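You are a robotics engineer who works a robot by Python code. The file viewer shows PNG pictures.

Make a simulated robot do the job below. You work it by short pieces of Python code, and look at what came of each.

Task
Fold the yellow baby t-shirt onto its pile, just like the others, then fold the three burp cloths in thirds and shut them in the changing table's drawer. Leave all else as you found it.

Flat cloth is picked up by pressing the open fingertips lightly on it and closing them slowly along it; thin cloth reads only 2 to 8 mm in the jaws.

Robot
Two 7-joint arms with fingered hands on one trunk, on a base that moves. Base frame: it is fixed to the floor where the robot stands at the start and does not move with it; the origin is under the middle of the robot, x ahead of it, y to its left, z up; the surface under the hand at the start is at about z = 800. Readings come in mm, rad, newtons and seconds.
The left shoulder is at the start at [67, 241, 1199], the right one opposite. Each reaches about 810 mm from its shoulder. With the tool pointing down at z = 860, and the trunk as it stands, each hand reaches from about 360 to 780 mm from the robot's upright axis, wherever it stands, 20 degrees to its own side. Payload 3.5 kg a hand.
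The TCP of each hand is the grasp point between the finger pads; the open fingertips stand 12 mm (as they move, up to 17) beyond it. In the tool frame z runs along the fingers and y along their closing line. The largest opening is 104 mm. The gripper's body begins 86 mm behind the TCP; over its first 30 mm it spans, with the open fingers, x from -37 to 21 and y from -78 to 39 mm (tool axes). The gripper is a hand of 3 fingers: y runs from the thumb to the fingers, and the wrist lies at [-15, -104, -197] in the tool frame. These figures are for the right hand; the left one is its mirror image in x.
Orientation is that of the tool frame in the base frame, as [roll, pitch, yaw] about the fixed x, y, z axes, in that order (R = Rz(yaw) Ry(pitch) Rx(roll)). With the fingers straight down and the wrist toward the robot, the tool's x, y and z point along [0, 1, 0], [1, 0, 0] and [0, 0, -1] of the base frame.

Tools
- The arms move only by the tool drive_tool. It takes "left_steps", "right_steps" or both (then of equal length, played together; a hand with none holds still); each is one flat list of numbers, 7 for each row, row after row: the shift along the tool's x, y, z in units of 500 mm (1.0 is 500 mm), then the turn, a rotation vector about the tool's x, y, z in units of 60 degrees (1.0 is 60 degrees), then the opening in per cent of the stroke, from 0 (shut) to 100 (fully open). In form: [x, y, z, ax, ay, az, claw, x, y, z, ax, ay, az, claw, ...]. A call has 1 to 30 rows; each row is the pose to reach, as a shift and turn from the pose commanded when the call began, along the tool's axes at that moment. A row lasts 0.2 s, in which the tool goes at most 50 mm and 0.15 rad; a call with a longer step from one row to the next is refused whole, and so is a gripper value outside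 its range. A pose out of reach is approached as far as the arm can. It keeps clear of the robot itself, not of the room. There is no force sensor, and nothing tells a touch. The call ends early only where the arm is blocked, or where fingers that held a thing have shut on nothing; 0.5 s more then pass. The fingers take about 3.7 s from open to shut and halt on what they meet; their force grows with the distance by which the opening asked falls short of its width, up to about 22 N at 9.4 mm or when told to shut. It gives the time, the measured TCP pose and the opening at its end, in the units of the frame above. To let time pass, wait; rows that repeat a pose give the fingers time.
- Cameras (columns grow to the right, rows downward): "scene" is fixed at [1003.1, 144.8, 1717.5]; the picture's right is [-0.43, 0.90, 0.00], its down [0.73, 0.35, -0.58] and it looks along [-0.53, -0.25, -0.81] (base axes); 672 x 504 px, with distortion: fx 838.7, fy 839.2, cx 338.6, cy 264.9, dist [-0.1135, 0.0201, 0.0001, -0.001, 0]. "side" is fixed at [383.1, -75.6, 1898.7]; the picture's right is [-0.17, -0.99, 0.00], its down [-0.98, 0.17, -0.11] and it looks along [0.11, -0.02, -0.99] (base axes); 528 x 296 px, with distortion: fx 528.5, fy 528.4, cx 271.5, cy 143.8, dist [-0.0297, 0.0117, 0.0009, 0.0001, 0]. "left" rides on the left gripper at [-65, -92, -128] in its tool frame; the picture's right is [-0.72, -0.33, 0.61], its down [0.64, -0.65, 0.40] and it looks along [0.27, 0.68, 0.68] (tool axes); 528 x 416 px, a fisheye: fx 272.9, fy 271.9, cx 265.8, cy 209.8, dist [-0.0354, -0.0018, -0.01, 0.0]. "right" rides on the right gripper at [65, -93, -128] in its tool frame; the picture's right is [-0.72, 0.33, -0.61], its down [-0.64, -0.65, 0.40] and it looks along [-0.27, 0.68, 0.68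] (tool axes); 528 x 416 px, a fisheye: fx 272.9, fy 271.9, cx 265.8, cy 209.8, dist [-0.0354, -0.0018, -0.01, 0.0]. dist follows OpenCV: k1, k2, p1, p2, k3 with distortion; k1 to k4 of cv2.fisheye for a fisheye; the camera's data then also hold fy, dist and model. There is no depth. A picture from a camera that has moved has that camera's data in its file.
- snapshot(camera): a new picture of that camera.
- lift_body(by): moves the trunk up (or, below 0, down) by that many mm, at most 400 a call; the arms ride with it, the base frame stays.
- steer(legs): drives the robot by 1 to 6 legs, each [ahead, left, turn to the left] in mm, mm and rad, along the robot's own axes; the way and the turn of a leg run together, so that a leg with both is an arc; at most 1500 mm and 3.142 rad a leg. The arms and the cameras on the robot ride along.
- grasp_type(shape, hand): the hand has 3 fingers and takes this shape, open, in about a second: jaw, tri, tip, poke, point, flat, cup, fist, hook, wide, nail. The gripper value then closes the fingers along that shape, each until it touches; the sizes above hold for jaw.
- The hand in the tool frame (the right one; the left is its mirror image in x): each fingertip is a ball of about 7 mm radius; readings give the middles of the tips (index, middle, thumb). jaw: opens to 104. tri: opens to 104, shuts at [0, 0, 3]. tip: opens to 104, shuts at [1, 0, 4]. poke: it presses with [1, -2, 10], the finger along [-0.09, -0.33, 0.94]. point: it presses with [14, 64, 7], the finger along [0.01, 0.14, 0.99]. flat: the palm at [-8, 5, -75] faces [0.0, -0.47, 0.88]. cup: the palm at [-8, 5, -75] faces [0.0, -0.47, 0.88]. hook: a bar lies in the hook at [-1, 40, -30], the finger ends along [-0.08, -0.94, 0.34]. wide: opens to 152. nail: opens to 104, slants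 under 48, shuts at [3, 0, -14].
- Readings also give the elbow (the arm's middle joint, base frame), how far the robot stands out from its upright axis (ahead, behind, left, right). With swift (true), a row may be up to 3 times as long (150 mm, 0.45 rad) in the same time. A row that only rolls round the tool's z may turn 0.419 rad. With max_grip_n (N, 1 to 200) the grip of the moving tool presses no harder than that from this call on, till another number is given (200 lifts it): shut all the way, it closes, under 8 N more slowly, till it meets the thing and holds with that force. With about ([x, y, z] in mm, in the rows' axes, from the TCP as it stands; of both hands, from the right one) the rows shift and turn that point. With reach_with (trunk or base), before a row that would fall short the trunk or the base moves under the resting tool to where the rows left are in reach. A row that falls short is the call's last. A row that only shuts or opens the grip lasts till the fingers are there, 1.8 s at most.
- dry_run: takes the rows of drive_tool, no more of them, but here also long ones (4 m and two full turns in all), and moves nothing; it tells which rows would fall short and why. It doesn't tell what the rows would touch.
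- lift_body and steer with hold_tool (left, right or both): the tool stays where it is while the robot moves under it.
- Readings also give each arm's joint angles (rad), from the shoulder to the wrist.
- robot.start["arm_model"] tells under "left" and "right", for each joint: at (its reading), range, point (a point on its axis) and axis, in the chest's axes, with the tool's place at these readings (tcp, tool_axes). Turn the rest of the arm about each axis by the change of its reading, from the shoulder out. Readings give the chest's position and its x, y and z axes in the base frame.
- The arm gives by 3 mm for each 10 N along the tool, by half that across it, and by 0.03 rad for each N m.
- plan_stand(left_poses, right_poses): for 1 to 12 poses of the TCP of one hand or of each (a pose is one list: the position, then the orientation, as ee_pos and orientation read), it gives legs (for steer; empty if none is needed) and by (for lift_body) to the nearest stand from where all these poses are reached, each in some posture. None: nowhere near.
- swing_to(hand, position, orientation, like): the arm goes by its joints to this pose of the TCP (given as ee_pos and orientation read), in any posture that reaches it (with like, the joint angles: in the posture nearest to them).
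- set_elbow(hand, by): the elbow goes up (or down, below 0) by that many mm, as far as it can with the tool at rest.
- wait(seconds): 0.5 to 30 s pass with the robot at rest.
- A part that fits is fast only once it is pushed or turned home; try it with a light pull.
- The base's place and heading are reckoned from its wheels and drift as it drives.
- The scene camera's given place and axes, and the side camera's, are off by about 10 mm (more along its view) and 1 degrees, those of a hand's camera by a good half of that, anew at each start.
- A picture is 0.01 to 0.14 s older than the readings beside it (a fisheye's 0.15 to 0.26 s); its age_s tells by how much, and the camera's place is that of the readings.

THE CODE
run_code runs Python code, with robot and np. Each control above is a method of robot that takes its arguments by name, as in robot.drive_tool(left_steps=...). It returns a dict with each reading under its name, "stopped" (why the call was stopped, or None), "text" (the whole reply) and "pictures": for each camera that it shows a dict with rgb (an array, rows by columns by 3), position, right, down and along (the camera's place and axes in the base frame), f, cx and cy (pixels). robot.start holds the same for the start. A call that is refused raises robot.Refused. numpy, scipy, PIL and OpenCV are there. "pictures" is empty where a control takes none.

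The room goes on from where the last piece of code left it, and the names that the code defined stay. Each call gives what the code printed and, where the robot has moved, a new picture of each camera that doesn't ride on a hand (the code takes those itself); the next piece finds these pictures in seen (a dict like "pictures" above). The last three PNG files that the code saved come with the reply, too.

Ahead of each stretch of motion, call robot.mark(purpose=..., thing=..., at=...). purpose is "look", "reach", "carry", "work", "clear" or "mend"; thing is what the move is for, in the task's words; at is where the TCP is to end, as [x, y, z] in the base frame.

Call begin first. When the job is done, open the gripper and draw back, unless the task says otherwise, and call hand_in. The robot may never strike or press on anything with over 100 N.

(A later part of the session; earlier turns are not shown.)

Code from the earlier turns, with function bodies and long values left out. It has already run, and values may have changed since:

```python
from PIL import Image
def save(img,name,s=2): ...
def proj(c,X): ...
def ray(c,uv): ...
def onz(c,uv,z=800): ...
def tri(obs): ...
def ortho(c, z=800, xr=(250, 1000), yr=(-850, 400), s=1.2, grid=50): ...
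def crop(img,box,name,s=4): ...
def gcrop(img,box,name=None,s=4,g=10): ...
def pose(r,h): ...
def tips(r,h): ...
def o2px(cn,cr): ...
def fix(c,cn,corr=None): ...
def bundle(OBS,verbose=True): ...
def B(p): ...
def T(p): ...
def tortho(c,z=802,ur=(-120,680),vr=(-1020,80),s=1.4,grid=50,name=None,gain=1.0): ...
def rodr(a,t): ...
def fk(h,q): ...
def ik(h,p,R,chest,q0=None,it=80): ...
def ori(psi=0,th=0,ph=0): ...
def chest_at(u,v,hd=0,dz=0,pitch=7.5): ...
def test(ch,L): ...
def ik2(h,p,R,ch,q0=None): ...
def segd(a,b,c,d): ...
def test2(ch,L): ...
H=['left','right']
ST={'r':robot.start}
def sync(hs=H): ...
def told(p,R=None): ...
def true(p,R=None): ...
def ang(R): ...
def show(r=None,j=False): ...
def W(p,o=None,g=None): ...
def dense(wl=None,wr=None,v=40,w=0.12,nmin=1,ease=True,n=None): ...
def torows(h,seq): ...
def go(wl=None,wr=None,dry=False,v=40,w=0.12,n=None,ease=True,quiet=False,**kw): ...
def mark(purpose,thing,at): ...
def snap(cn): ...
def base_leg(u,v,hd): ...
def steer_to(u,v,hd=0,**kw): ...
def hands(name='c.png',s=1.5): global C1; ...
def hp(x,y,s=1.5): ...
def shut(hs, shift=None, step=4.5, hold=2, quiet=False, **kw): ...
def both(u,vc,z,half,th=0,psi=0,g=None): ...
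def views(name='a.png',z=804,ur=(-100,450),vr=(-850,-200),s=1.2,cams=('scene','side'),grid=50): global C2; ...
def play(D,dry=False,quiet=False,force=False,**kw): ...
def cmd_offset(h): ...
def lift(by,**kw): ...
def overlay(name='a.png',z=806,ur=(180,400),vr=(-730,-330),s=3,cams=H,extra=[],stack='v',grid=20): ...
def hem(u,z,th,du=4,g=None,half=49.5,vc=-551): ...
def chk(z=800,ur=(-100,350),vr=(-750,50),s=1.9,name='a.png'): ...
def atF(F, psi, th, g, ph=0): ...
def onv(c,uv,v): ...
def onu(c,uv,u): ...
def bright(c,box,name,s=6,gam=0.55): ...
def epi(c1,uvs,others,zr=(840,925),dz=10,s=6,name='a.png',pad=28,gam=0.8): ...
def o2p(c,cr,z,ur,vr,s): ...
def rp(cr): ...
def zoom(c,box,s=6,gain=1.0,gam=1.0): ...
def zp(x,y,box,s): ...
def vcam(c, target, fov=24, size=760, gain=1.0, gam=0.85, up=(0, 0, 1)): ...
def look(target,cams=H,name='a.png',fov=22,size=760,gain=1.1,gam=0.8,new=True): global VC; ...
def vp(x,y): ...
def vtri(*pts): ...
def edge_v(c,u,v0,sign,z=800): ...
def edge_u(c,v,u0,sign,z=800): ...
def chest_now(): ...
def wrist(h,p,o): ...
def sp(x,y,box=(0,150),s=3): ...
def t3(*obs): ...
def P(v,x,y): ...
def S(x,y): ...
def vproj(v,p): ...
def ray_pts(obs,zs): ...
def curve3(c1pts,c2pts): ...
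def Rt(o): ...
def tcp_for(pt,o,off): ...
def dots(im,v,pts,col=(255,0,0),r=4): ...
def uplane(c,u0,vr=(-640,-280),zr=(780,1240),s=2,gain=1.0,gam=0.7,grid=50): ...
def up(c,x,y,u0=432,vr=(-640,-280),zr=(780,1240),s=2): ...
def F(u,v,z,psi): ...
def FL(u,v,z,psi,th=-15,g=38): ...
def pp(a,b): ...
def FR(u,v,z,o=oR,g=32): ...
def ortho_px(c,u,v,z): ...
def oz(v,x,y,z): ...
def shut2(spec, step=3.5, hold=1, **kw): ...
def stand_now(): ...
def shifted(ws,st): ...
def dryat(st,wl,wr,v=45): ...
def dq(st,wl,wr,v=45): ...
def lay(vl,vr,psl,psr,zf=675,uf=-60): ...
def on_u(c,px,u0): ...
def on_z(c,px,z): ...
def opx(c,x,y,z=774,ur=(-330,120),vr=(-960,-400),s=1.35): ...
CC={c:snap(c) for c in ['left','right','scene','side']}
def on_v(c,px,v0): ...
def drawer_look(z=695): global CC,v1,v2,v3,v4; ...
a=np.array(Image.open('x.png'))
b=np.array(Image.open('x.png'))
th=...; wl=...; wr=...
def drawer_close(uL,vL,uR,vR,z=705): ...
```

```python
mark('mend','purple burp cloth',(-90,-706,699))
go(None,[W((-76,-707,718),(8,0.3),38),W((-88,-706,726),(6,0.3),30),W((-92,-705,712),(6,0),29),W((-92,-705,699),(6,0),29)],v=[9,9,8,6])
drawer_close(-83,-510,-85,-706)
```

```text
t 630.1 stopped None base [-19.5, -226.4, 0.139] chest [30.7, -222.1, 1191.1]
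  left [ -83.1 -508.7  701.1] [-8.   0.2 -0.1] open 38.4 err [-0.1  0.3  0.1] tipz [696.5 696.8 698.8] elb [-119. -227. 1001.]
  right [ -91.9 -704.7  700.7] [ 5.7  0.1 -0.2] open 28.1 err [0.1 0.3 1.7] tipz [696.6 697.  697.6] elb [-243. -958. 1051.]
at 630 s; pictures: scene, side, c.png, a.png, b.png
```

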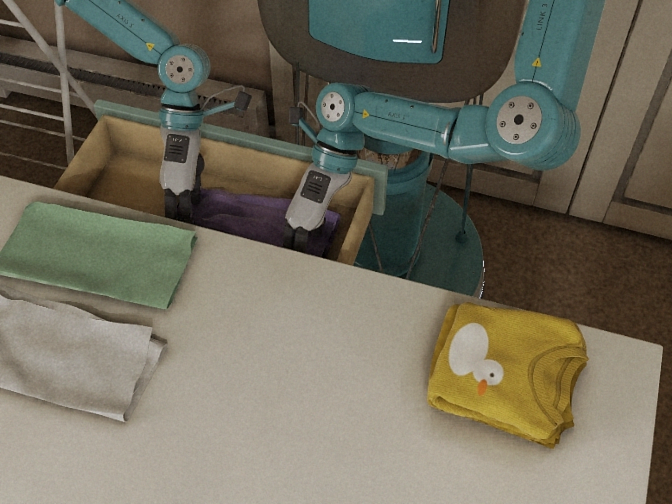

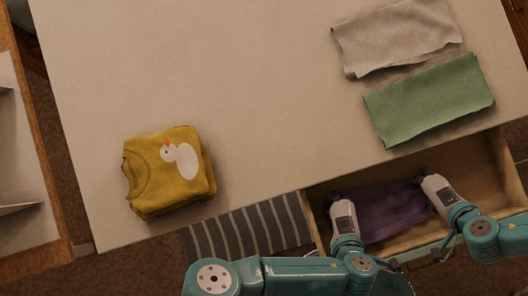

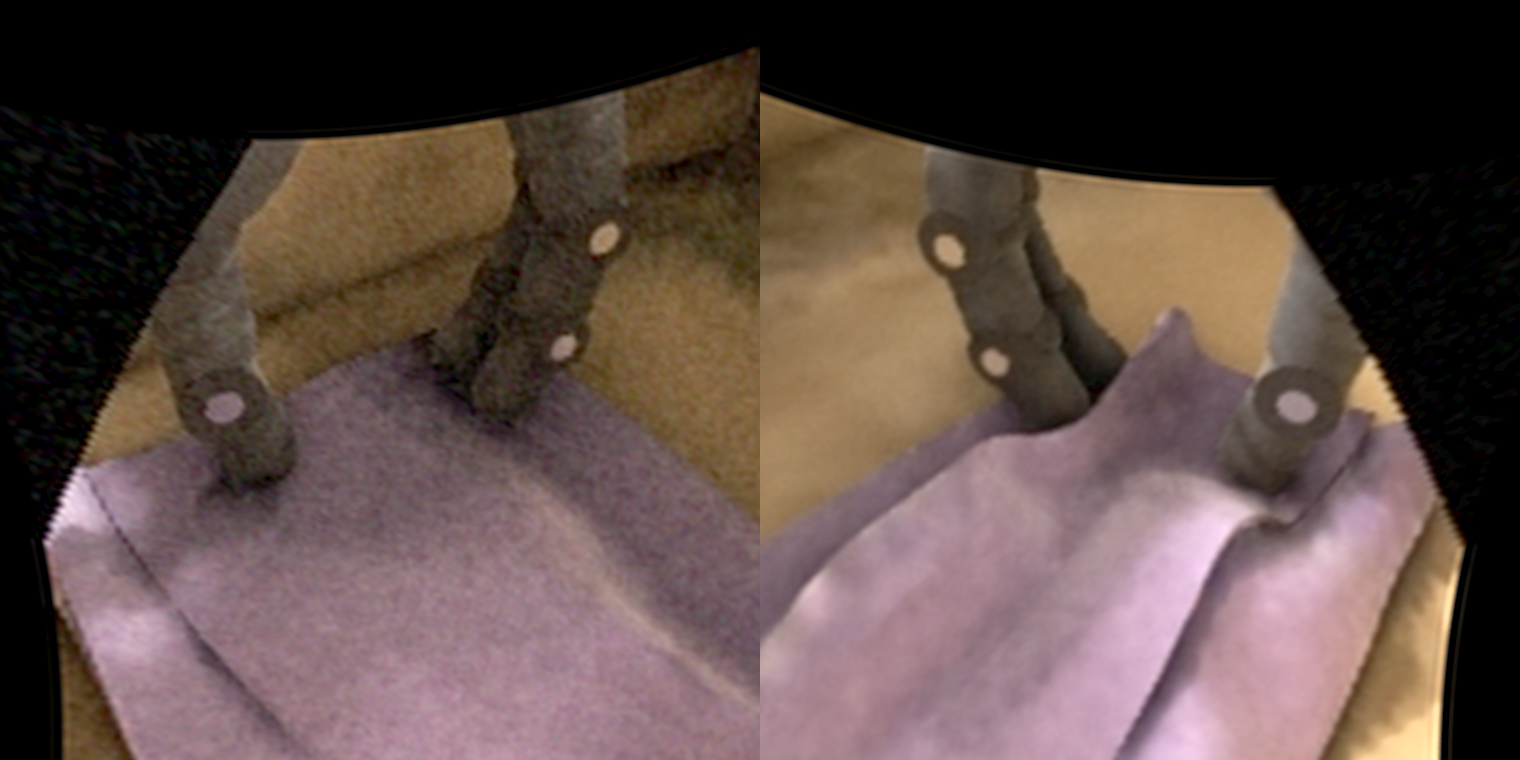

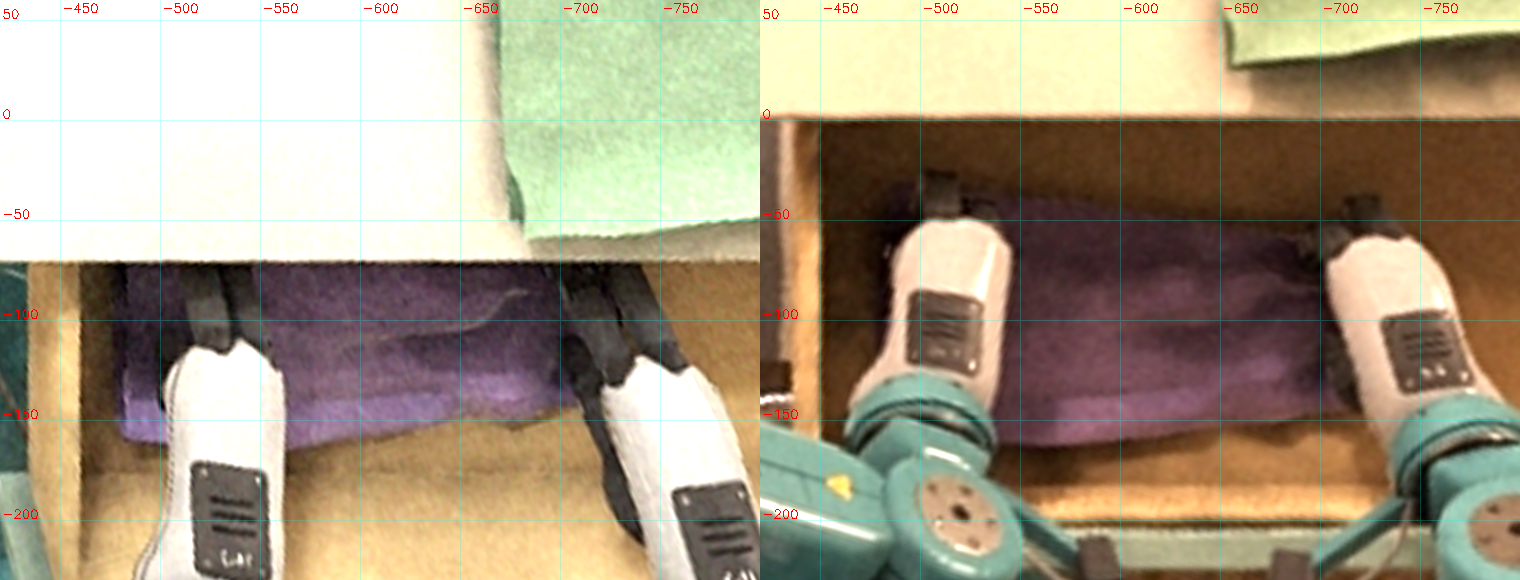

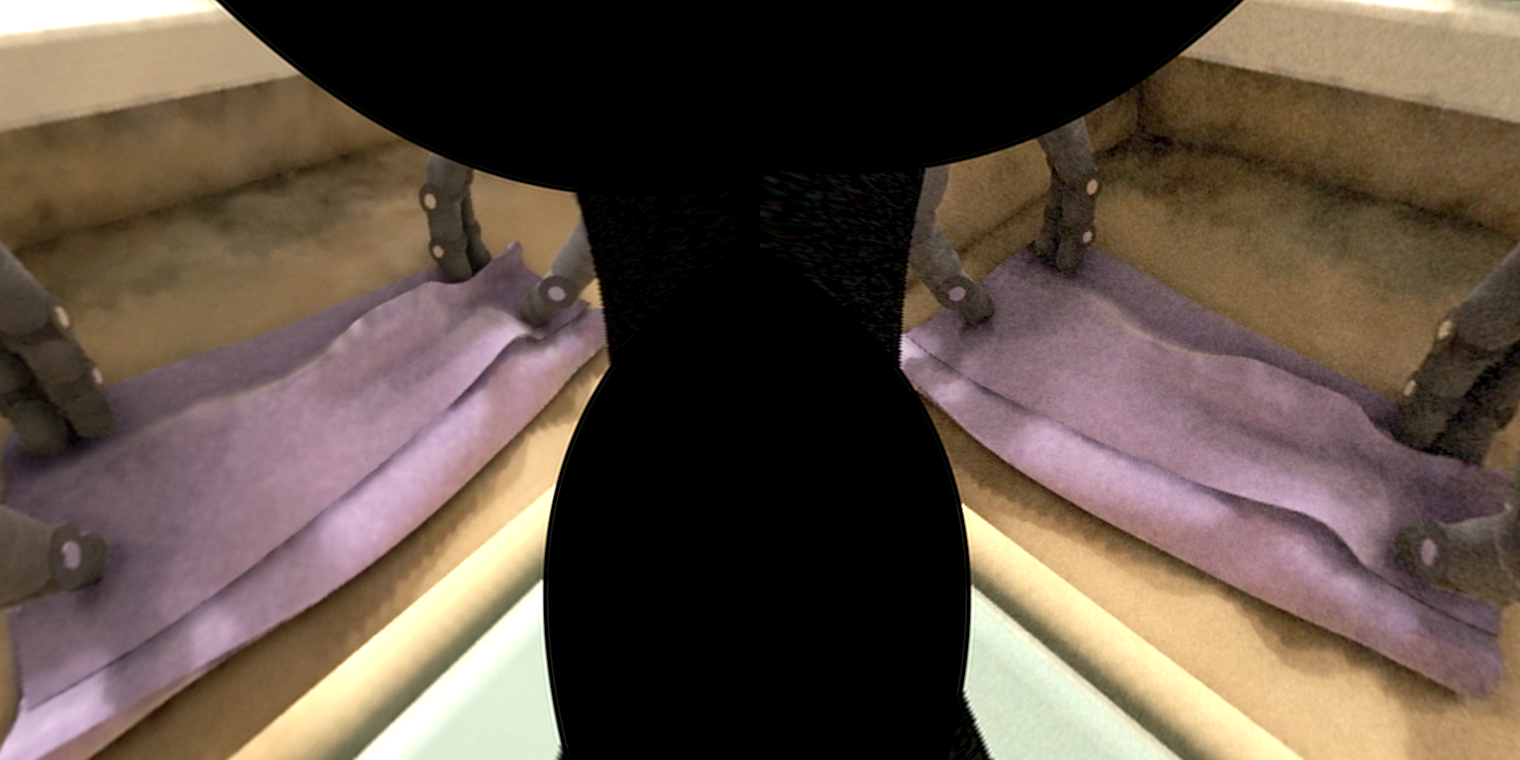

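```python
mark('mend','purple burp cloth',(-92,-705,699))
go(None,[W((-92,-705,698.6),(6,0),70)],n=10,ease=False)
drawer_close(-83,-510,-85,-706)
```

```text
t 632.8 stopped None base [-19.5, -226.4, 0.139] chest [30.9, -222.2, 1191.1]
  left [ -83.1 -508.7  701.1] [-8.   0.2 -0. ] open 38.4 err [-0.1  0.3  0.1] tipz [696.5 696.8 698.8] elb [-119. -227. 1001.]
  right [ -92.5 -704.9  699.2] [ 5.7 -0.1 -0.2] open 68.8 err [-0.5  0.1  0.6] tipz [695.5 694.6 696.7] elb [-243. -958. 1051.]
at 633 s; pictures: scene, side, c.png, a.png, b.png
```

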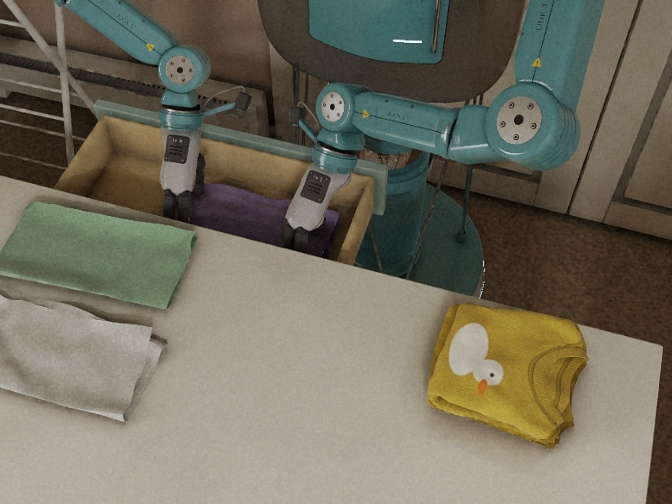

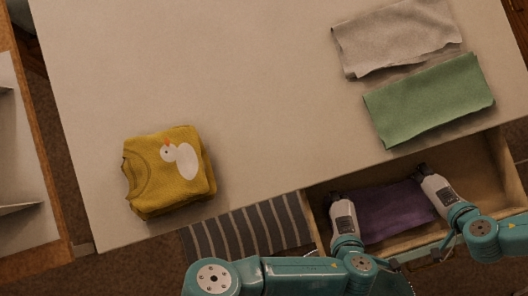

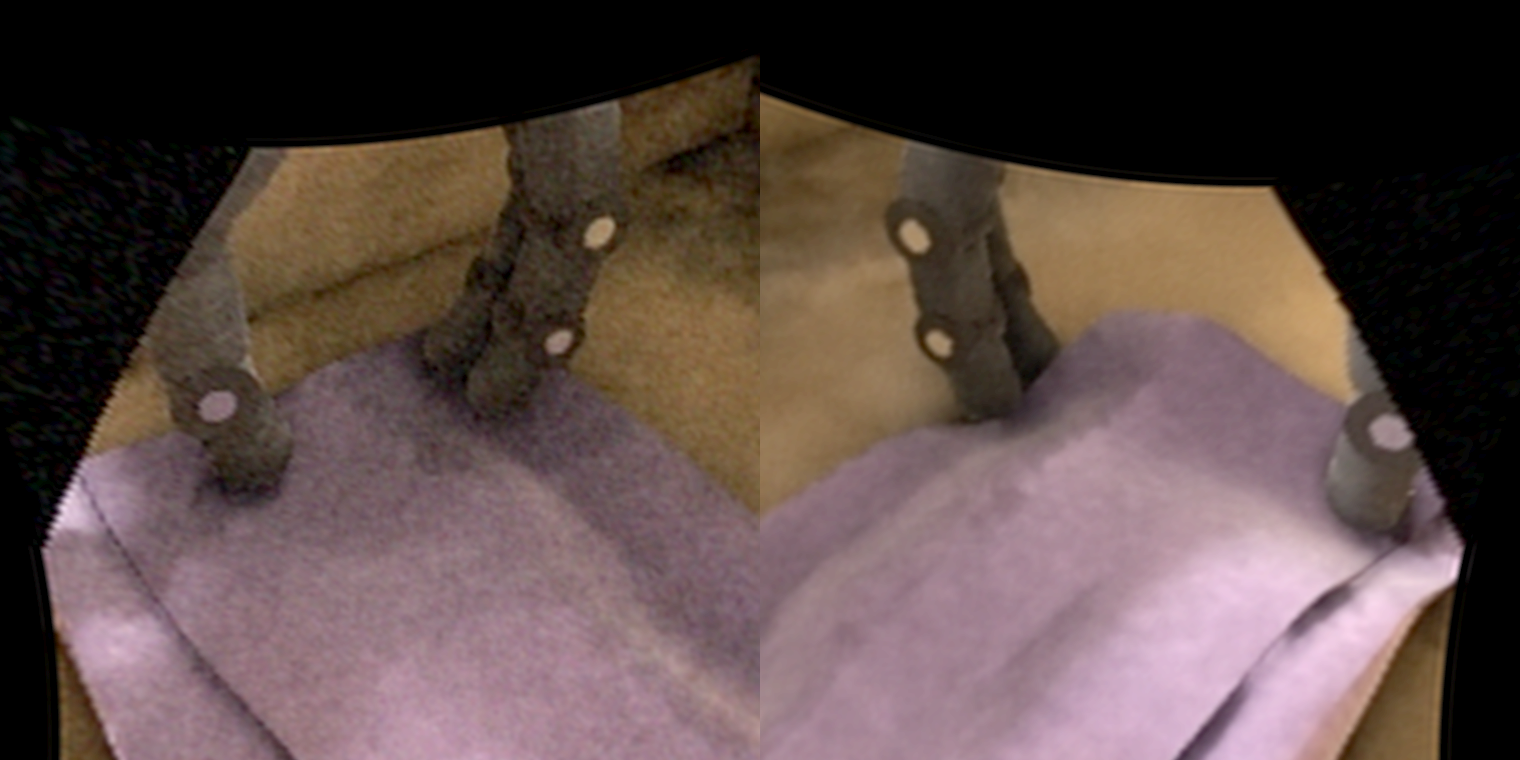

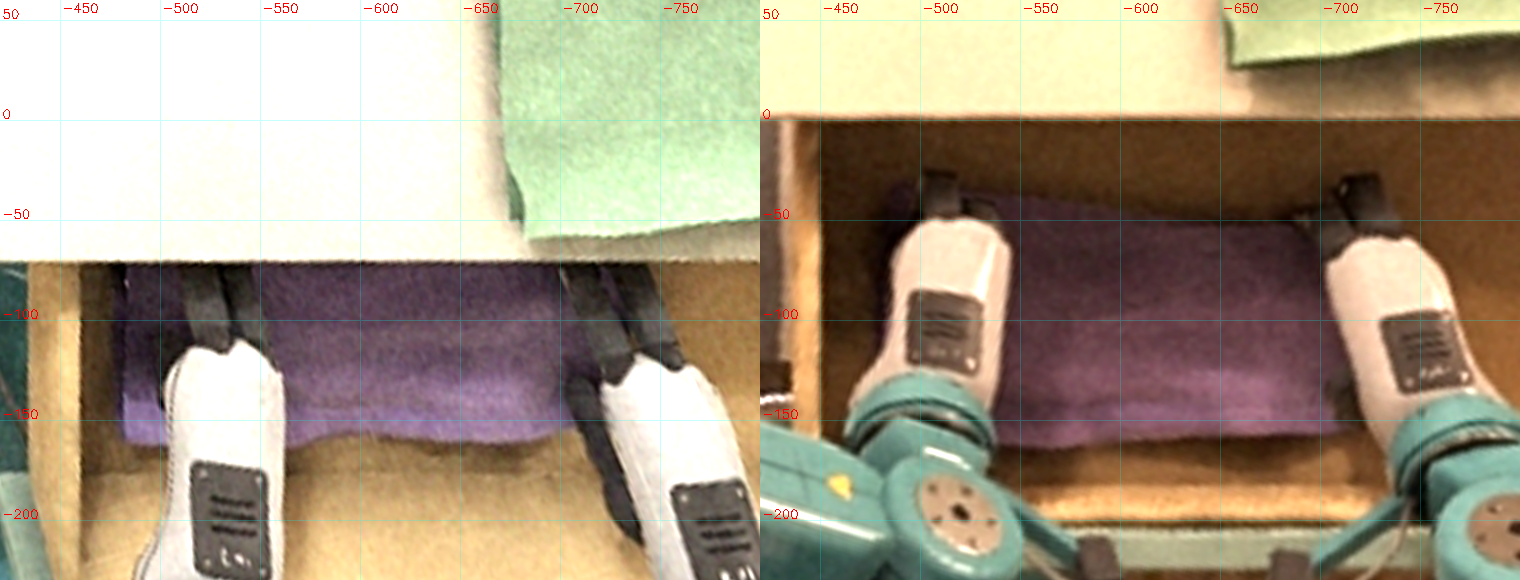

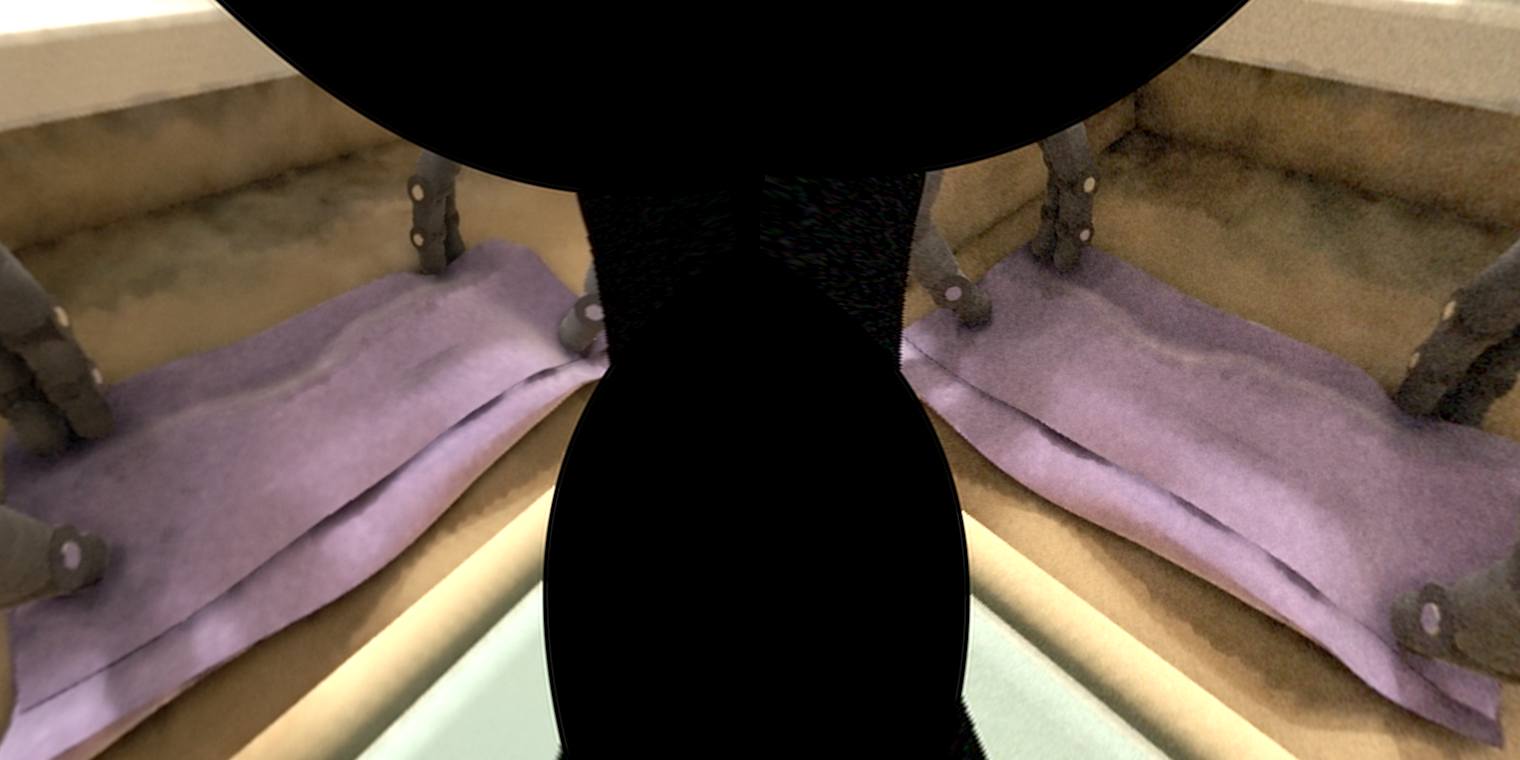

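```python
mark('clear','purple burp cloth',(-70,-625,840))
go([W((-83,-509,725),(-8,-1),38),W((-80,-515,790),(-10,-8),38),W((-60,-530,845),(-12,-12),38)],[W((-92,-705,724),(6,-1),68),W((-85,-712,790),(6,-8),52),W((-60,-730,845),(6,-12),40)],v=[14,28,28])
CC={c:snap(c) for c in ['left','right','scene','side']}
a=[tortho(CC[c],z=694,ur=(-210,10),vr=(-780,-440),s=2.2,grid=50,gain=g) for c,g in (('left',1.6),('right',1.7),('side',2.2),('scene',1.9))]
Image.fromarray(np.vstack([np.hstack(a[:2]),np.hstack(a[2:])])).save('a.png')
i1,v1=vcam(CC['left'],(-100,-640,694),26,760,1.5,0.7); i2,v2=vcam(CC['right'],(-100,-620,694),26,760,1.6,0.7)
Image.fromarray(np.hstack([i1,i2])).save('b.png')
```

```text
t 634.9 stopped None base [-19.6, -226.4, 0.139] chest [31.0, -222.2, 1190.9]
  left [ -59.9 -529.8  845.4] [-12.1 -12.   -0.2] open 38.2 err [0.1 0.2 0.4] tipz [835.2 836.4 847.9] elb [ -74. -226. 1080.]
  right [ -59.7 -729.7  845.4] [  5.9 -11.9   0.2] open 39.1 err [0.3 0.3 0.4] tipz [835.8 835.4 848. ] elb [-244. -990. 1139.]
at 635 s; pictures: scene, side, a.png, b.png
```

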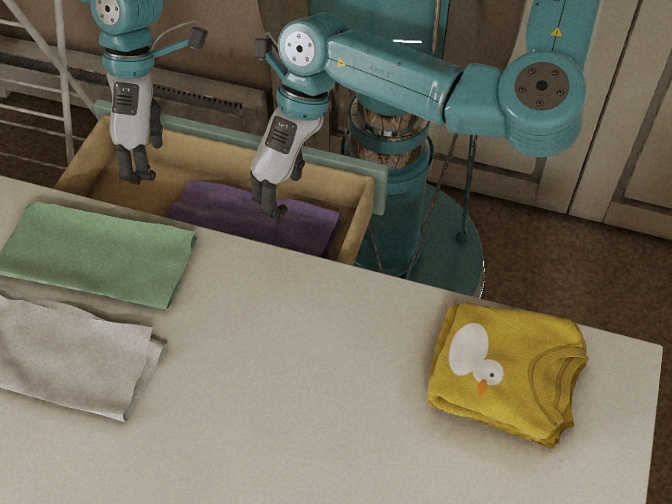

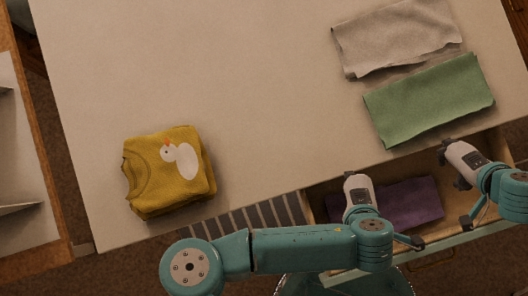

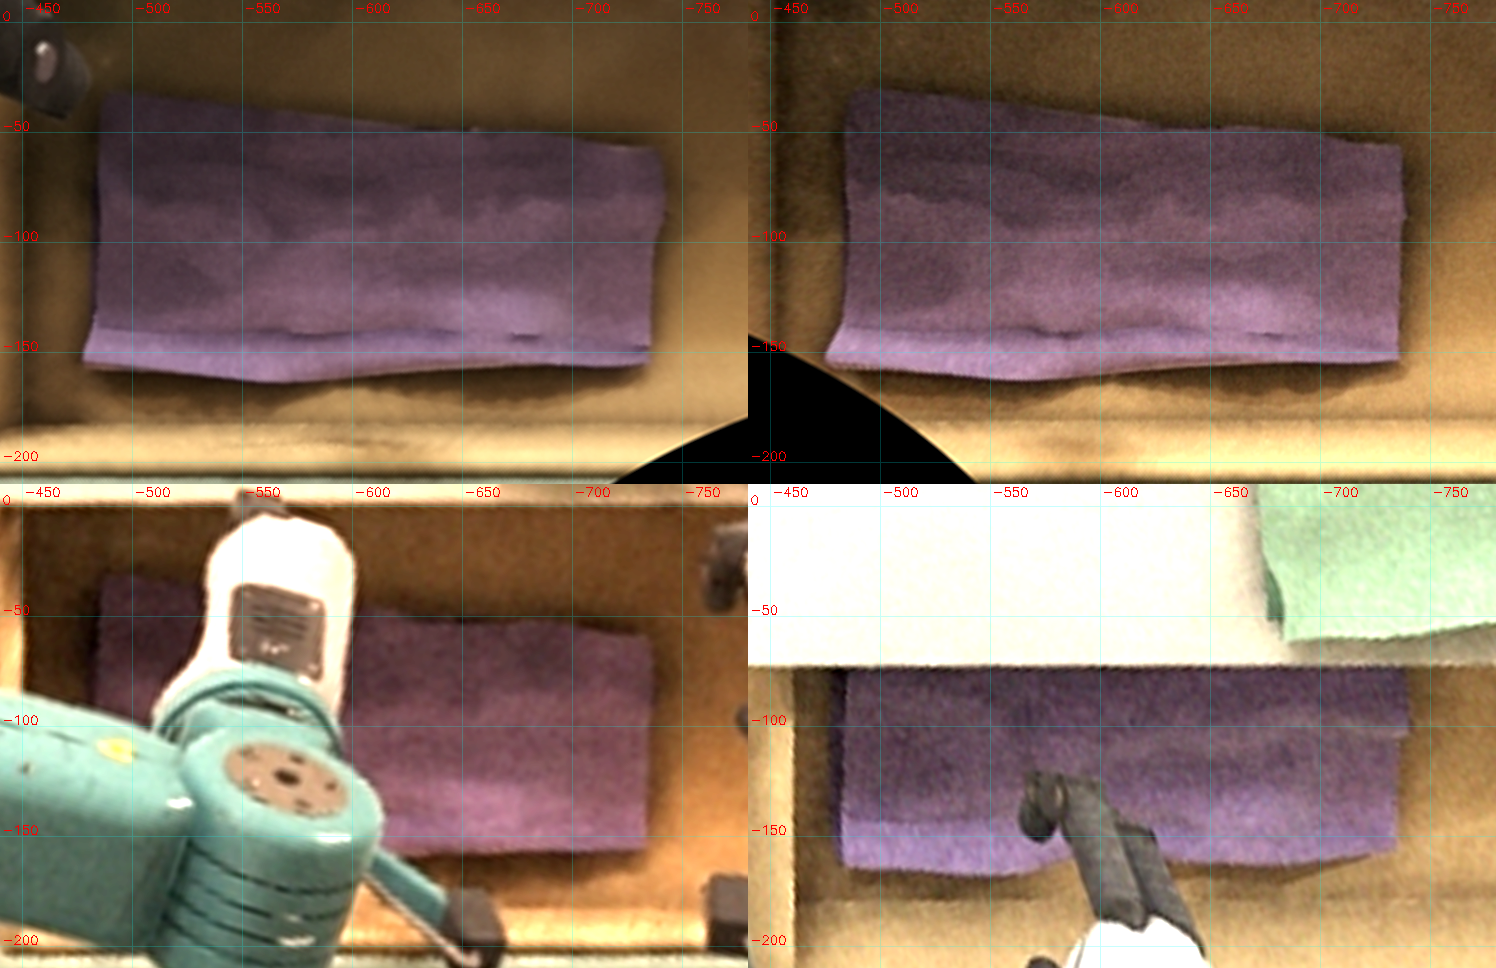

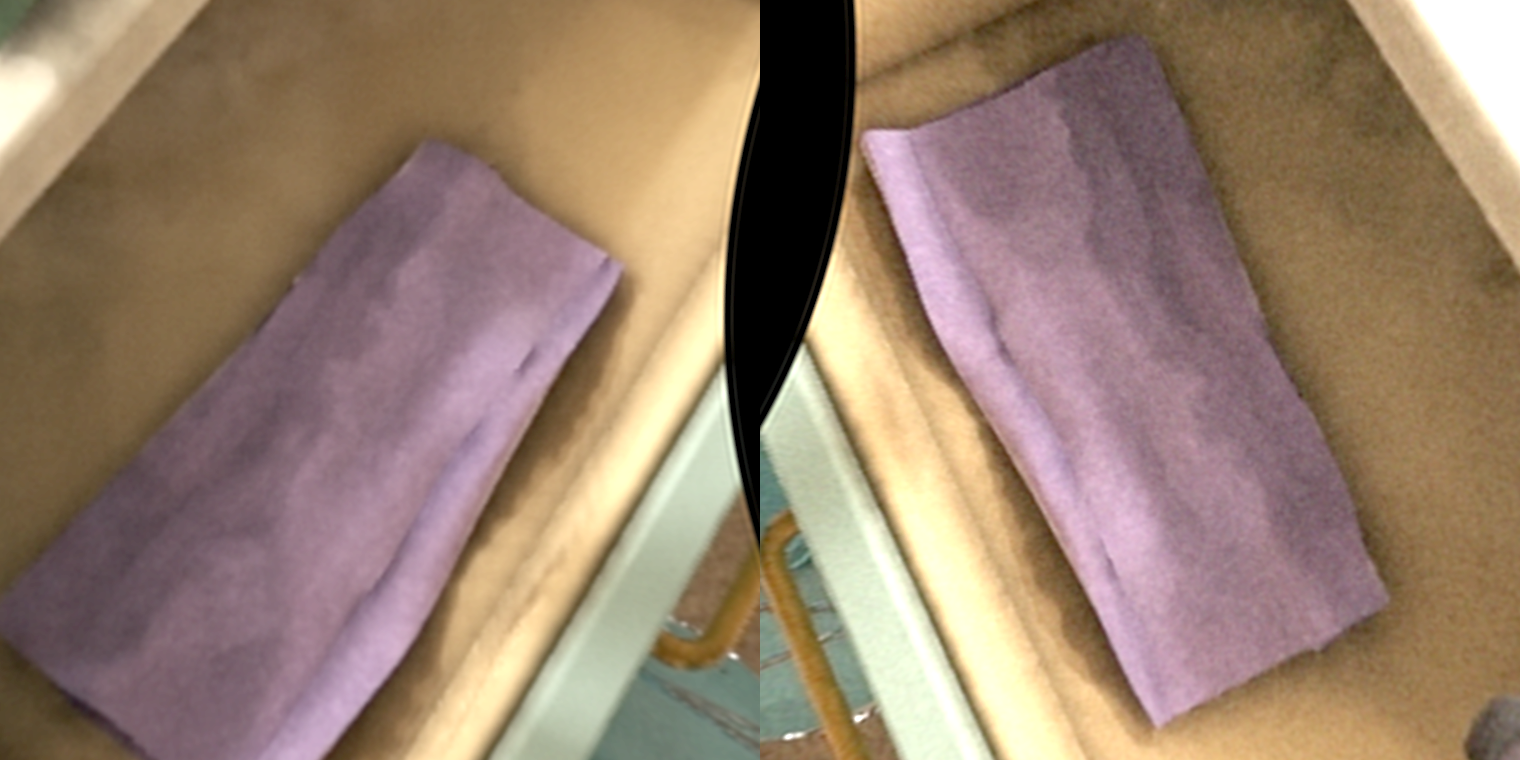

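```python
def seq(vl,vr,psl,psr,L):
    return [W((u,vl,z),(psl,th),g) for u,z,th,g in L],[W((u,vr,z),(psr,th),g) for u,z,th,g in L]
regrip=[(-112,790,0,90),(-112,701,5,90),(-110,701,12,32),(-110,701,12,0),(-85,770,8,0),(-30,825,0,0),(-25,812,0,0),(-70,785,0,0),(-105,735,2,0),(-112,706,4,0),(-118,760,0,60)]
for st in [(-460,-466,0),(-475,-466,0),(-490,-466,0),(-505,-466,0),(-490,-466,-8)]:
    a,b=seq(-512,-708,-8,6,regrip); print(st,'purple',dq(st,a,b))
    for psl in (-15,-25):
        a=[W((10,-645,850),(psl,15),36),W((28,-645,812),(psl,18),36),W((60,-645,900),(psl,5),0),W((90,-640,935),(psl,0),0),W((-20,-512,930),(psl,0),0),W((-25,-512,820),(psl,0),0),W((-105,-512,745),(psl,2),0),W((-112,-512,715),(psl,4),0)]
        b=[W((30,-848,850),(0,15),36),W((48,-848,812),(0,18),36),W((80,-848,900),(0,5),0),W((105,-843,935),(0,0),0),W((-20,-716,930),(0,0),0),W((-25,-716,820),(0,0),0),W((-105,-716,745),(0,2),0),W((-112,-716,715),(0,4),0)]
        print('     green',psl,dq(st,a,b))
    print('     grey slide',dq(st,None,[W((200,-728,850),(8,0),70),W((243,-728,814),(8,0),70),W((110,-680,814),(8,0),70)]))
```

```text
(-460, -466, 0) purple OK
     green -15 OK
     green -25 OK
     grey slide OK
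(-475, -466, 0) purple OK
     green -15 OK
     green -25 OK
     grey slide OK
(-490, -466, 0) purple OK
     green -15 OK
     green -25 OK
     grey slide r rows 16-17/22 the arm is stretched 9.0mm 0.0rad
(-505, -466, 0) purple OK
     green -15 OK
     green -25 OK
     grey slide r rows 16-18/22 the arm is stretched 25.0mm 0.0rad
(-490, -466, -8) purple OK
     green -15 OK
     green -25 OK
     grey slide r rows 16-20/23 the arm is stretched 18.0mm 0.0rad
at 635 s; pictures: scene, side
```

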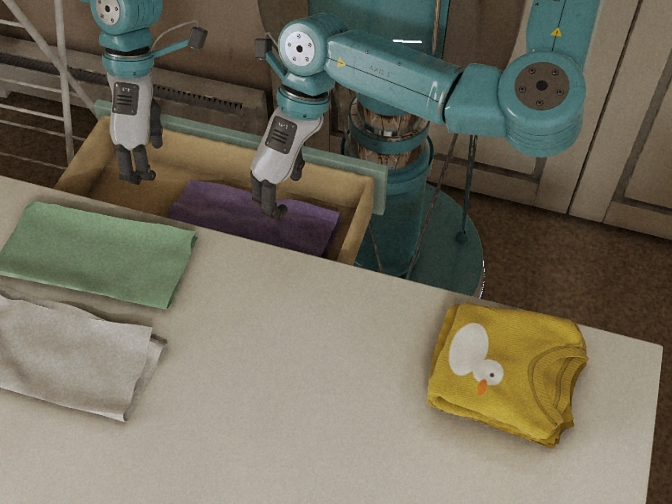

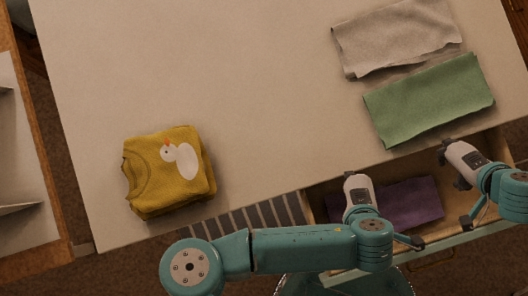

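```python
st=stand_now(); print(st)
a,b=seq(-512,-708,-8,6,regrip); print(dq(st,a,b,v=20))
for u in (-445,-455,-465):
    print(u,dq((u,-468,0),a,b,v=20))
```

```text
(np.float64(-426.57049228956146), np.float64(-469.5088538382584), np.float64(0.2001536852627665))
l rows 4-30/30 the arm would meet the robot 3.0mm 0.017rad
-445 OK
-455 OK
-465 OK
at 635 s; pictures: scene, side
```

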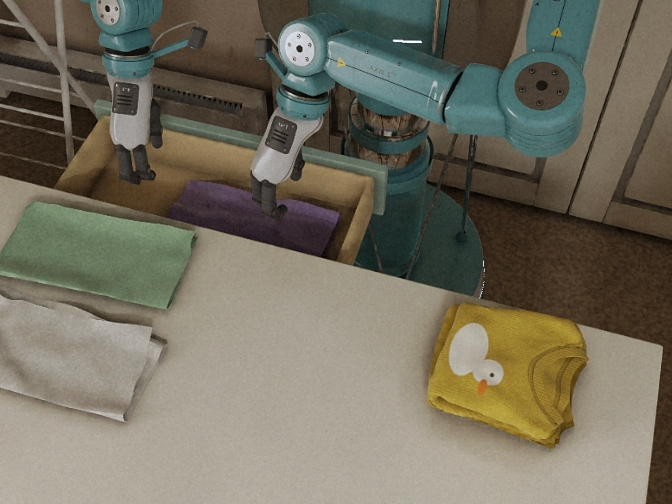

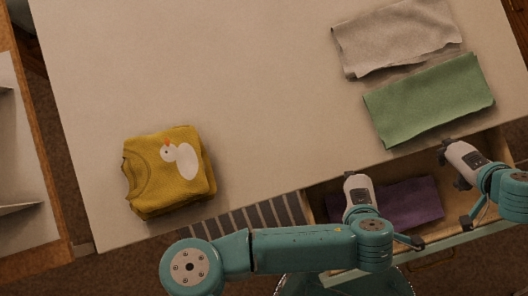

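```python
mark('mend','purple burp cloth',(-112,-610,760))
r=steer_to(-472,-461,0)
go([W((-110,-514,800),(-8,-4),65),W((-110,-512,752),(-8,3),90)],[W((-110,-712,800),(6,-4),65),W((-110,-708,752),(6,3),90)],v=20)
CC={c:snap(c) for c in ['left','right','scene','side']}
a=[tortho(CC[c],z=694,ur=(-210,10),vr=(-780,-440),s=2.2,grid=50,gain=g) for c,g in (('left',1.6),('right',1.7),('side',2.2),('scene',1.9))]
Image.fromarray(np.vstack([np.hstack(a[:2]),np.hstack(a[2:])])).save('a.png')
i1,v1=vcam(CC['left'],(-130,-690,735),30,760,1.5,0.7); i2,v2=vcam(CC['right'],(-130,-530,735),30,760,1.6,0.7)
Image.fromarray(np.hstack([i1,i2])).save('b.png')
i3,v3=vcam(CC['scene'],(-140,-610,770),7,1000,1.5,0.85)
tp=np.vstack([T(true(tips(ST['r'],h))) for h in H]); print(np.round(tp,1))
x=dots(i3,v3,tp,(255,0,0)); Image.fromarray(x if x is not None else i3).save('c.png')
```

```text
[-45.415   8.588  -0.003]
t 636.0 stopped None base [-67.1, -228.9, 0.135] chest [-16.3, -220.4, 1190.9]
  left [-106.6 -522.5  845.3] [-12.1 -11.9  -0.2] open 38.2 err [0. 0. 0.] tipz [835.2 836.4 847.7] elb [-119. -218. 1079.]
  right [-107.3 -722.1  845.6] [  5.7 -12.1   0. ] open 40.5 err [0. 0. 0.] tipz [836.2 835.5 848.2] elb [-290. -981. 1139.]
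stand [-474.  -465.6    0. ] -0.029029432789562985
t 638.6 stopped None base [-67.3, -228.9, 0.135] chest [-15.7, -220.4, 1190.8]
  left [-110.  -512.   751.6] [-8.   3.1 -0.1] open 92.7 err [-0.   0.  -0.4] tipz [750.1 750.2 745.5] elb [-148. -222. 1023.]
  right [-109.9 -707.4  751.7] [6.  2.8 0.2] open 89.7 err [ 0.1  0.6 -0.3] tipz [749.8 750.1 746.4] elb [-297. -967. 1080.]
[[ -58.2 -525.3  750.1]
 [ -56.4 -507.1  750.2]
 [-162.1 -504.6  745.5]
 [ -59.1 -695.5  749.8]
 [ -57.  -712.4  750.1]
 [-162.1 -713.2  746.4]]
at 639 s; pictures: scene, side, a.png, b.png, c.png
```

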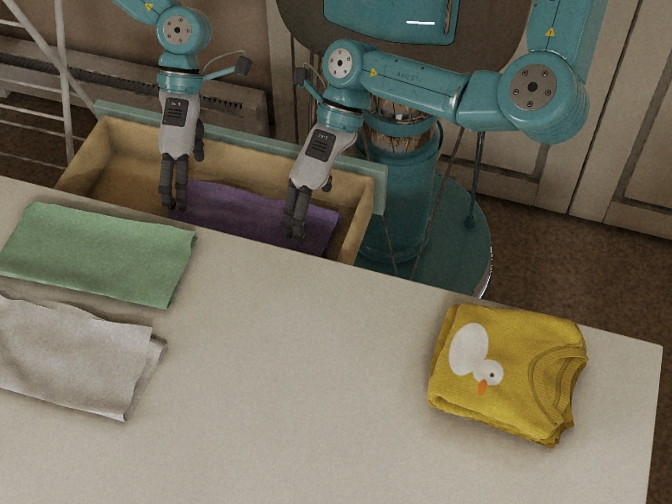

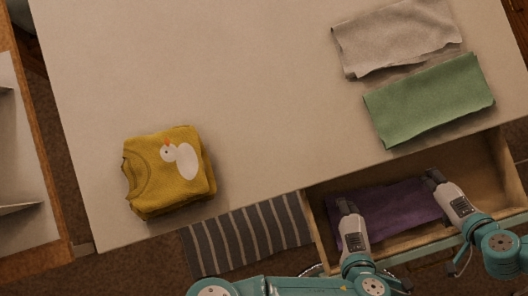

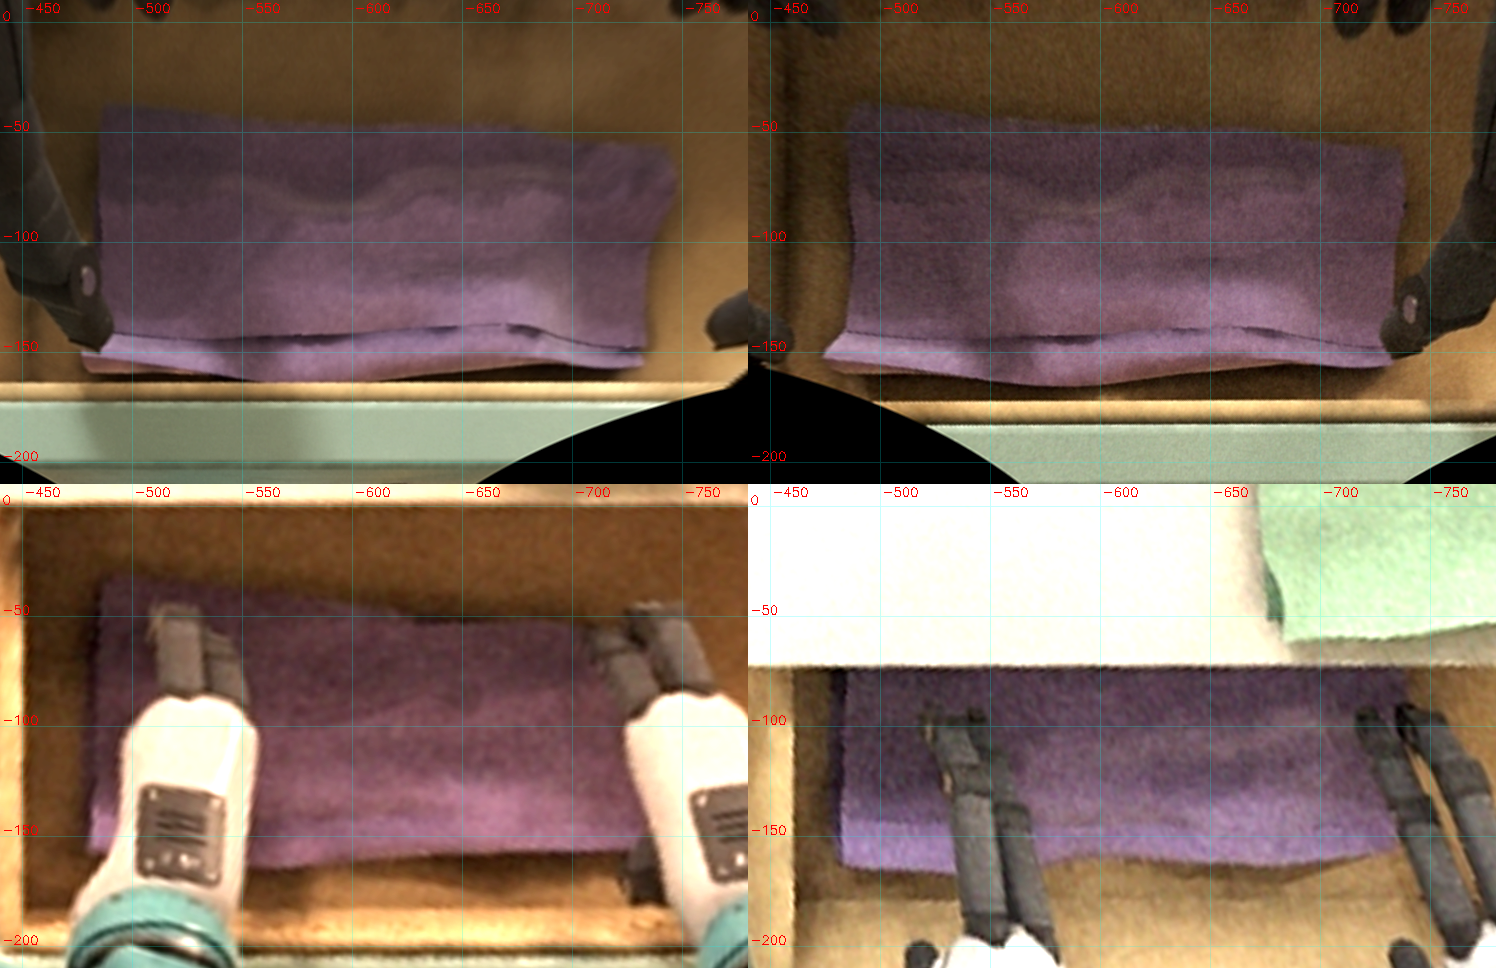

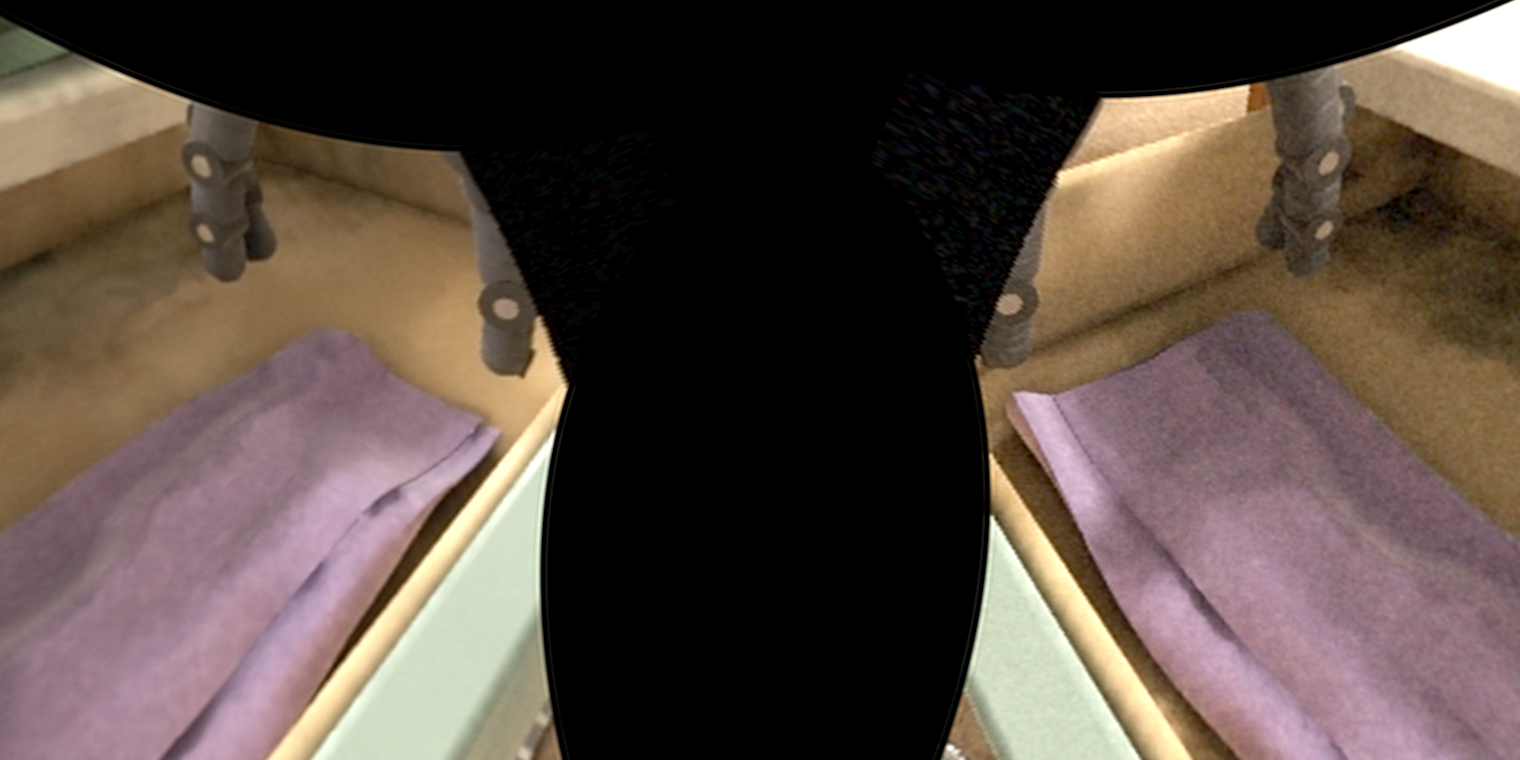

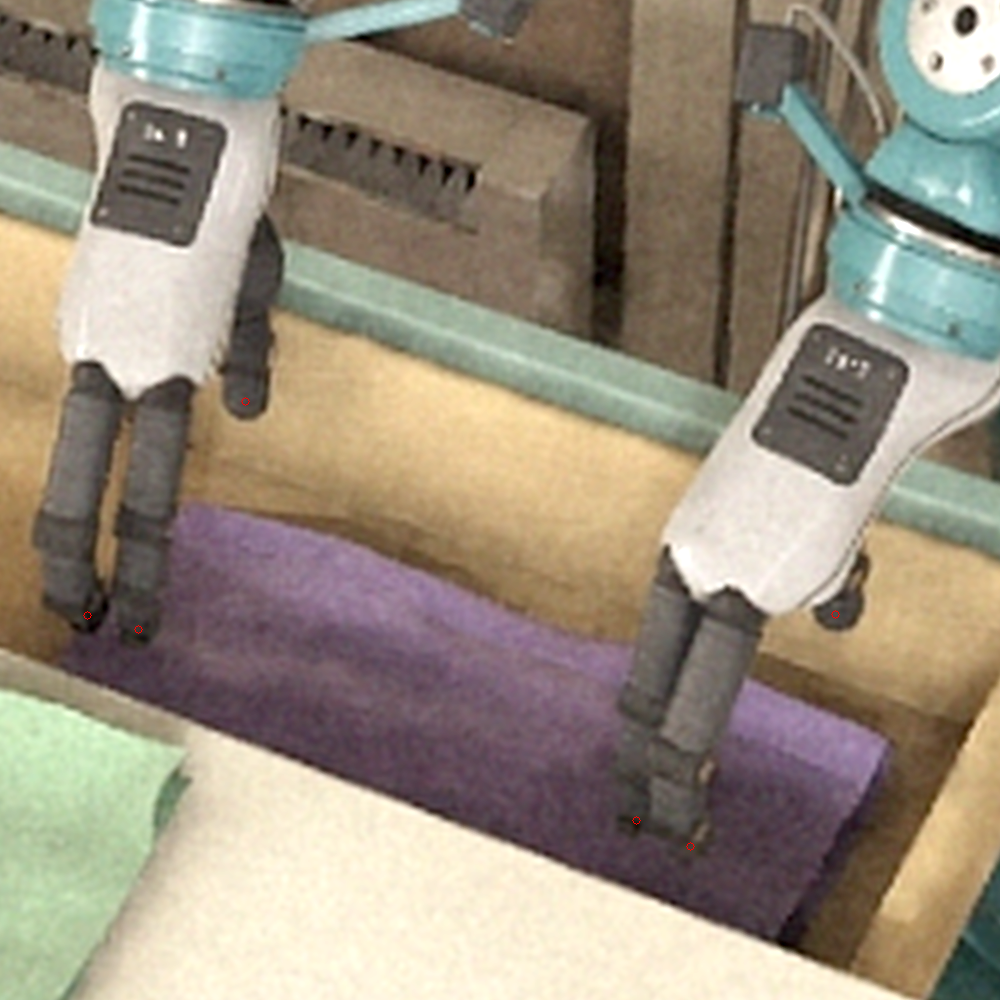

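```python
def TH(u,v,z,o,g): return W(tcp_for((u,v,z),o,(0,-(7.6+0.505*g),2.6)),o,g)
S=[(-168,715,2,90),(-168.5,695,2,90),(-160,694.5,6,88),(-146,694.5,10,62),(-131,694.5,12,36)]
wl=[TH(u,-507,z,(-8,th),g) for u,z,th,g in S]; wr=[TH(u,-711,z,(6,th),g) for u,z,th,g in S]
print([np.round(w[0]) for w in wl]); print(dq(stand_now(),wl,wr,v=10))
mark('mend','purple burp cloth',(-106,-610,702))
go(wl[:2],wr[:2],v=[14,8])
go(wl[2:],wr[2:],v=6)
drawer_close(-125,-510,-125,-708)
```

```text
[array([-116., -514.,  719.]), array([-116., -514.,  699.]), array([-109., -514.,  703.]), array([-109., -512.,  704.]), array([-107., -510.,  702.])]
OK
t 640.0 stopped None base [-67.3, -228.9, 0.135] chest [-15.8, -220.5, 1191.1]
  left [-116.2 -515.1  699.2] [-8.  2. -0.] open 92.7 err [-0.1 -0.7 -0.2] tipz [696.6 696.8 694.2] elb [-165. -233. 1001.]
  right [-115.5 -705.   699.1] [6.1 2.1 0. ] open 89.7 err [ 0.3  0.5 -0.3] tipz [696.6 696.9 694.5] elb [-289. -951. 1054.]
t 642.9 stopped None base [-67.3, -228.9, 0.135] chest [-15.9, -220.5, 1191.4]
  left [-106.9 -510.8  702. ] [-8.  11.7 -0.1] open 36.3 err [-0.4 -0.3 -0.4] tipz [702.3 702.9 695.8] elb [-182. -226.  981.]
  right [-106.9 -708.4  702.3] [ 6.2 11.9 -0.2] open 35.2 err [-0.5  0.  -0.1] tipz [703.4 704.5 694.4] elb [-304. -953. 1045.]
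at 643 s; pictures: scene, side, c.png, a.png, b.png
```

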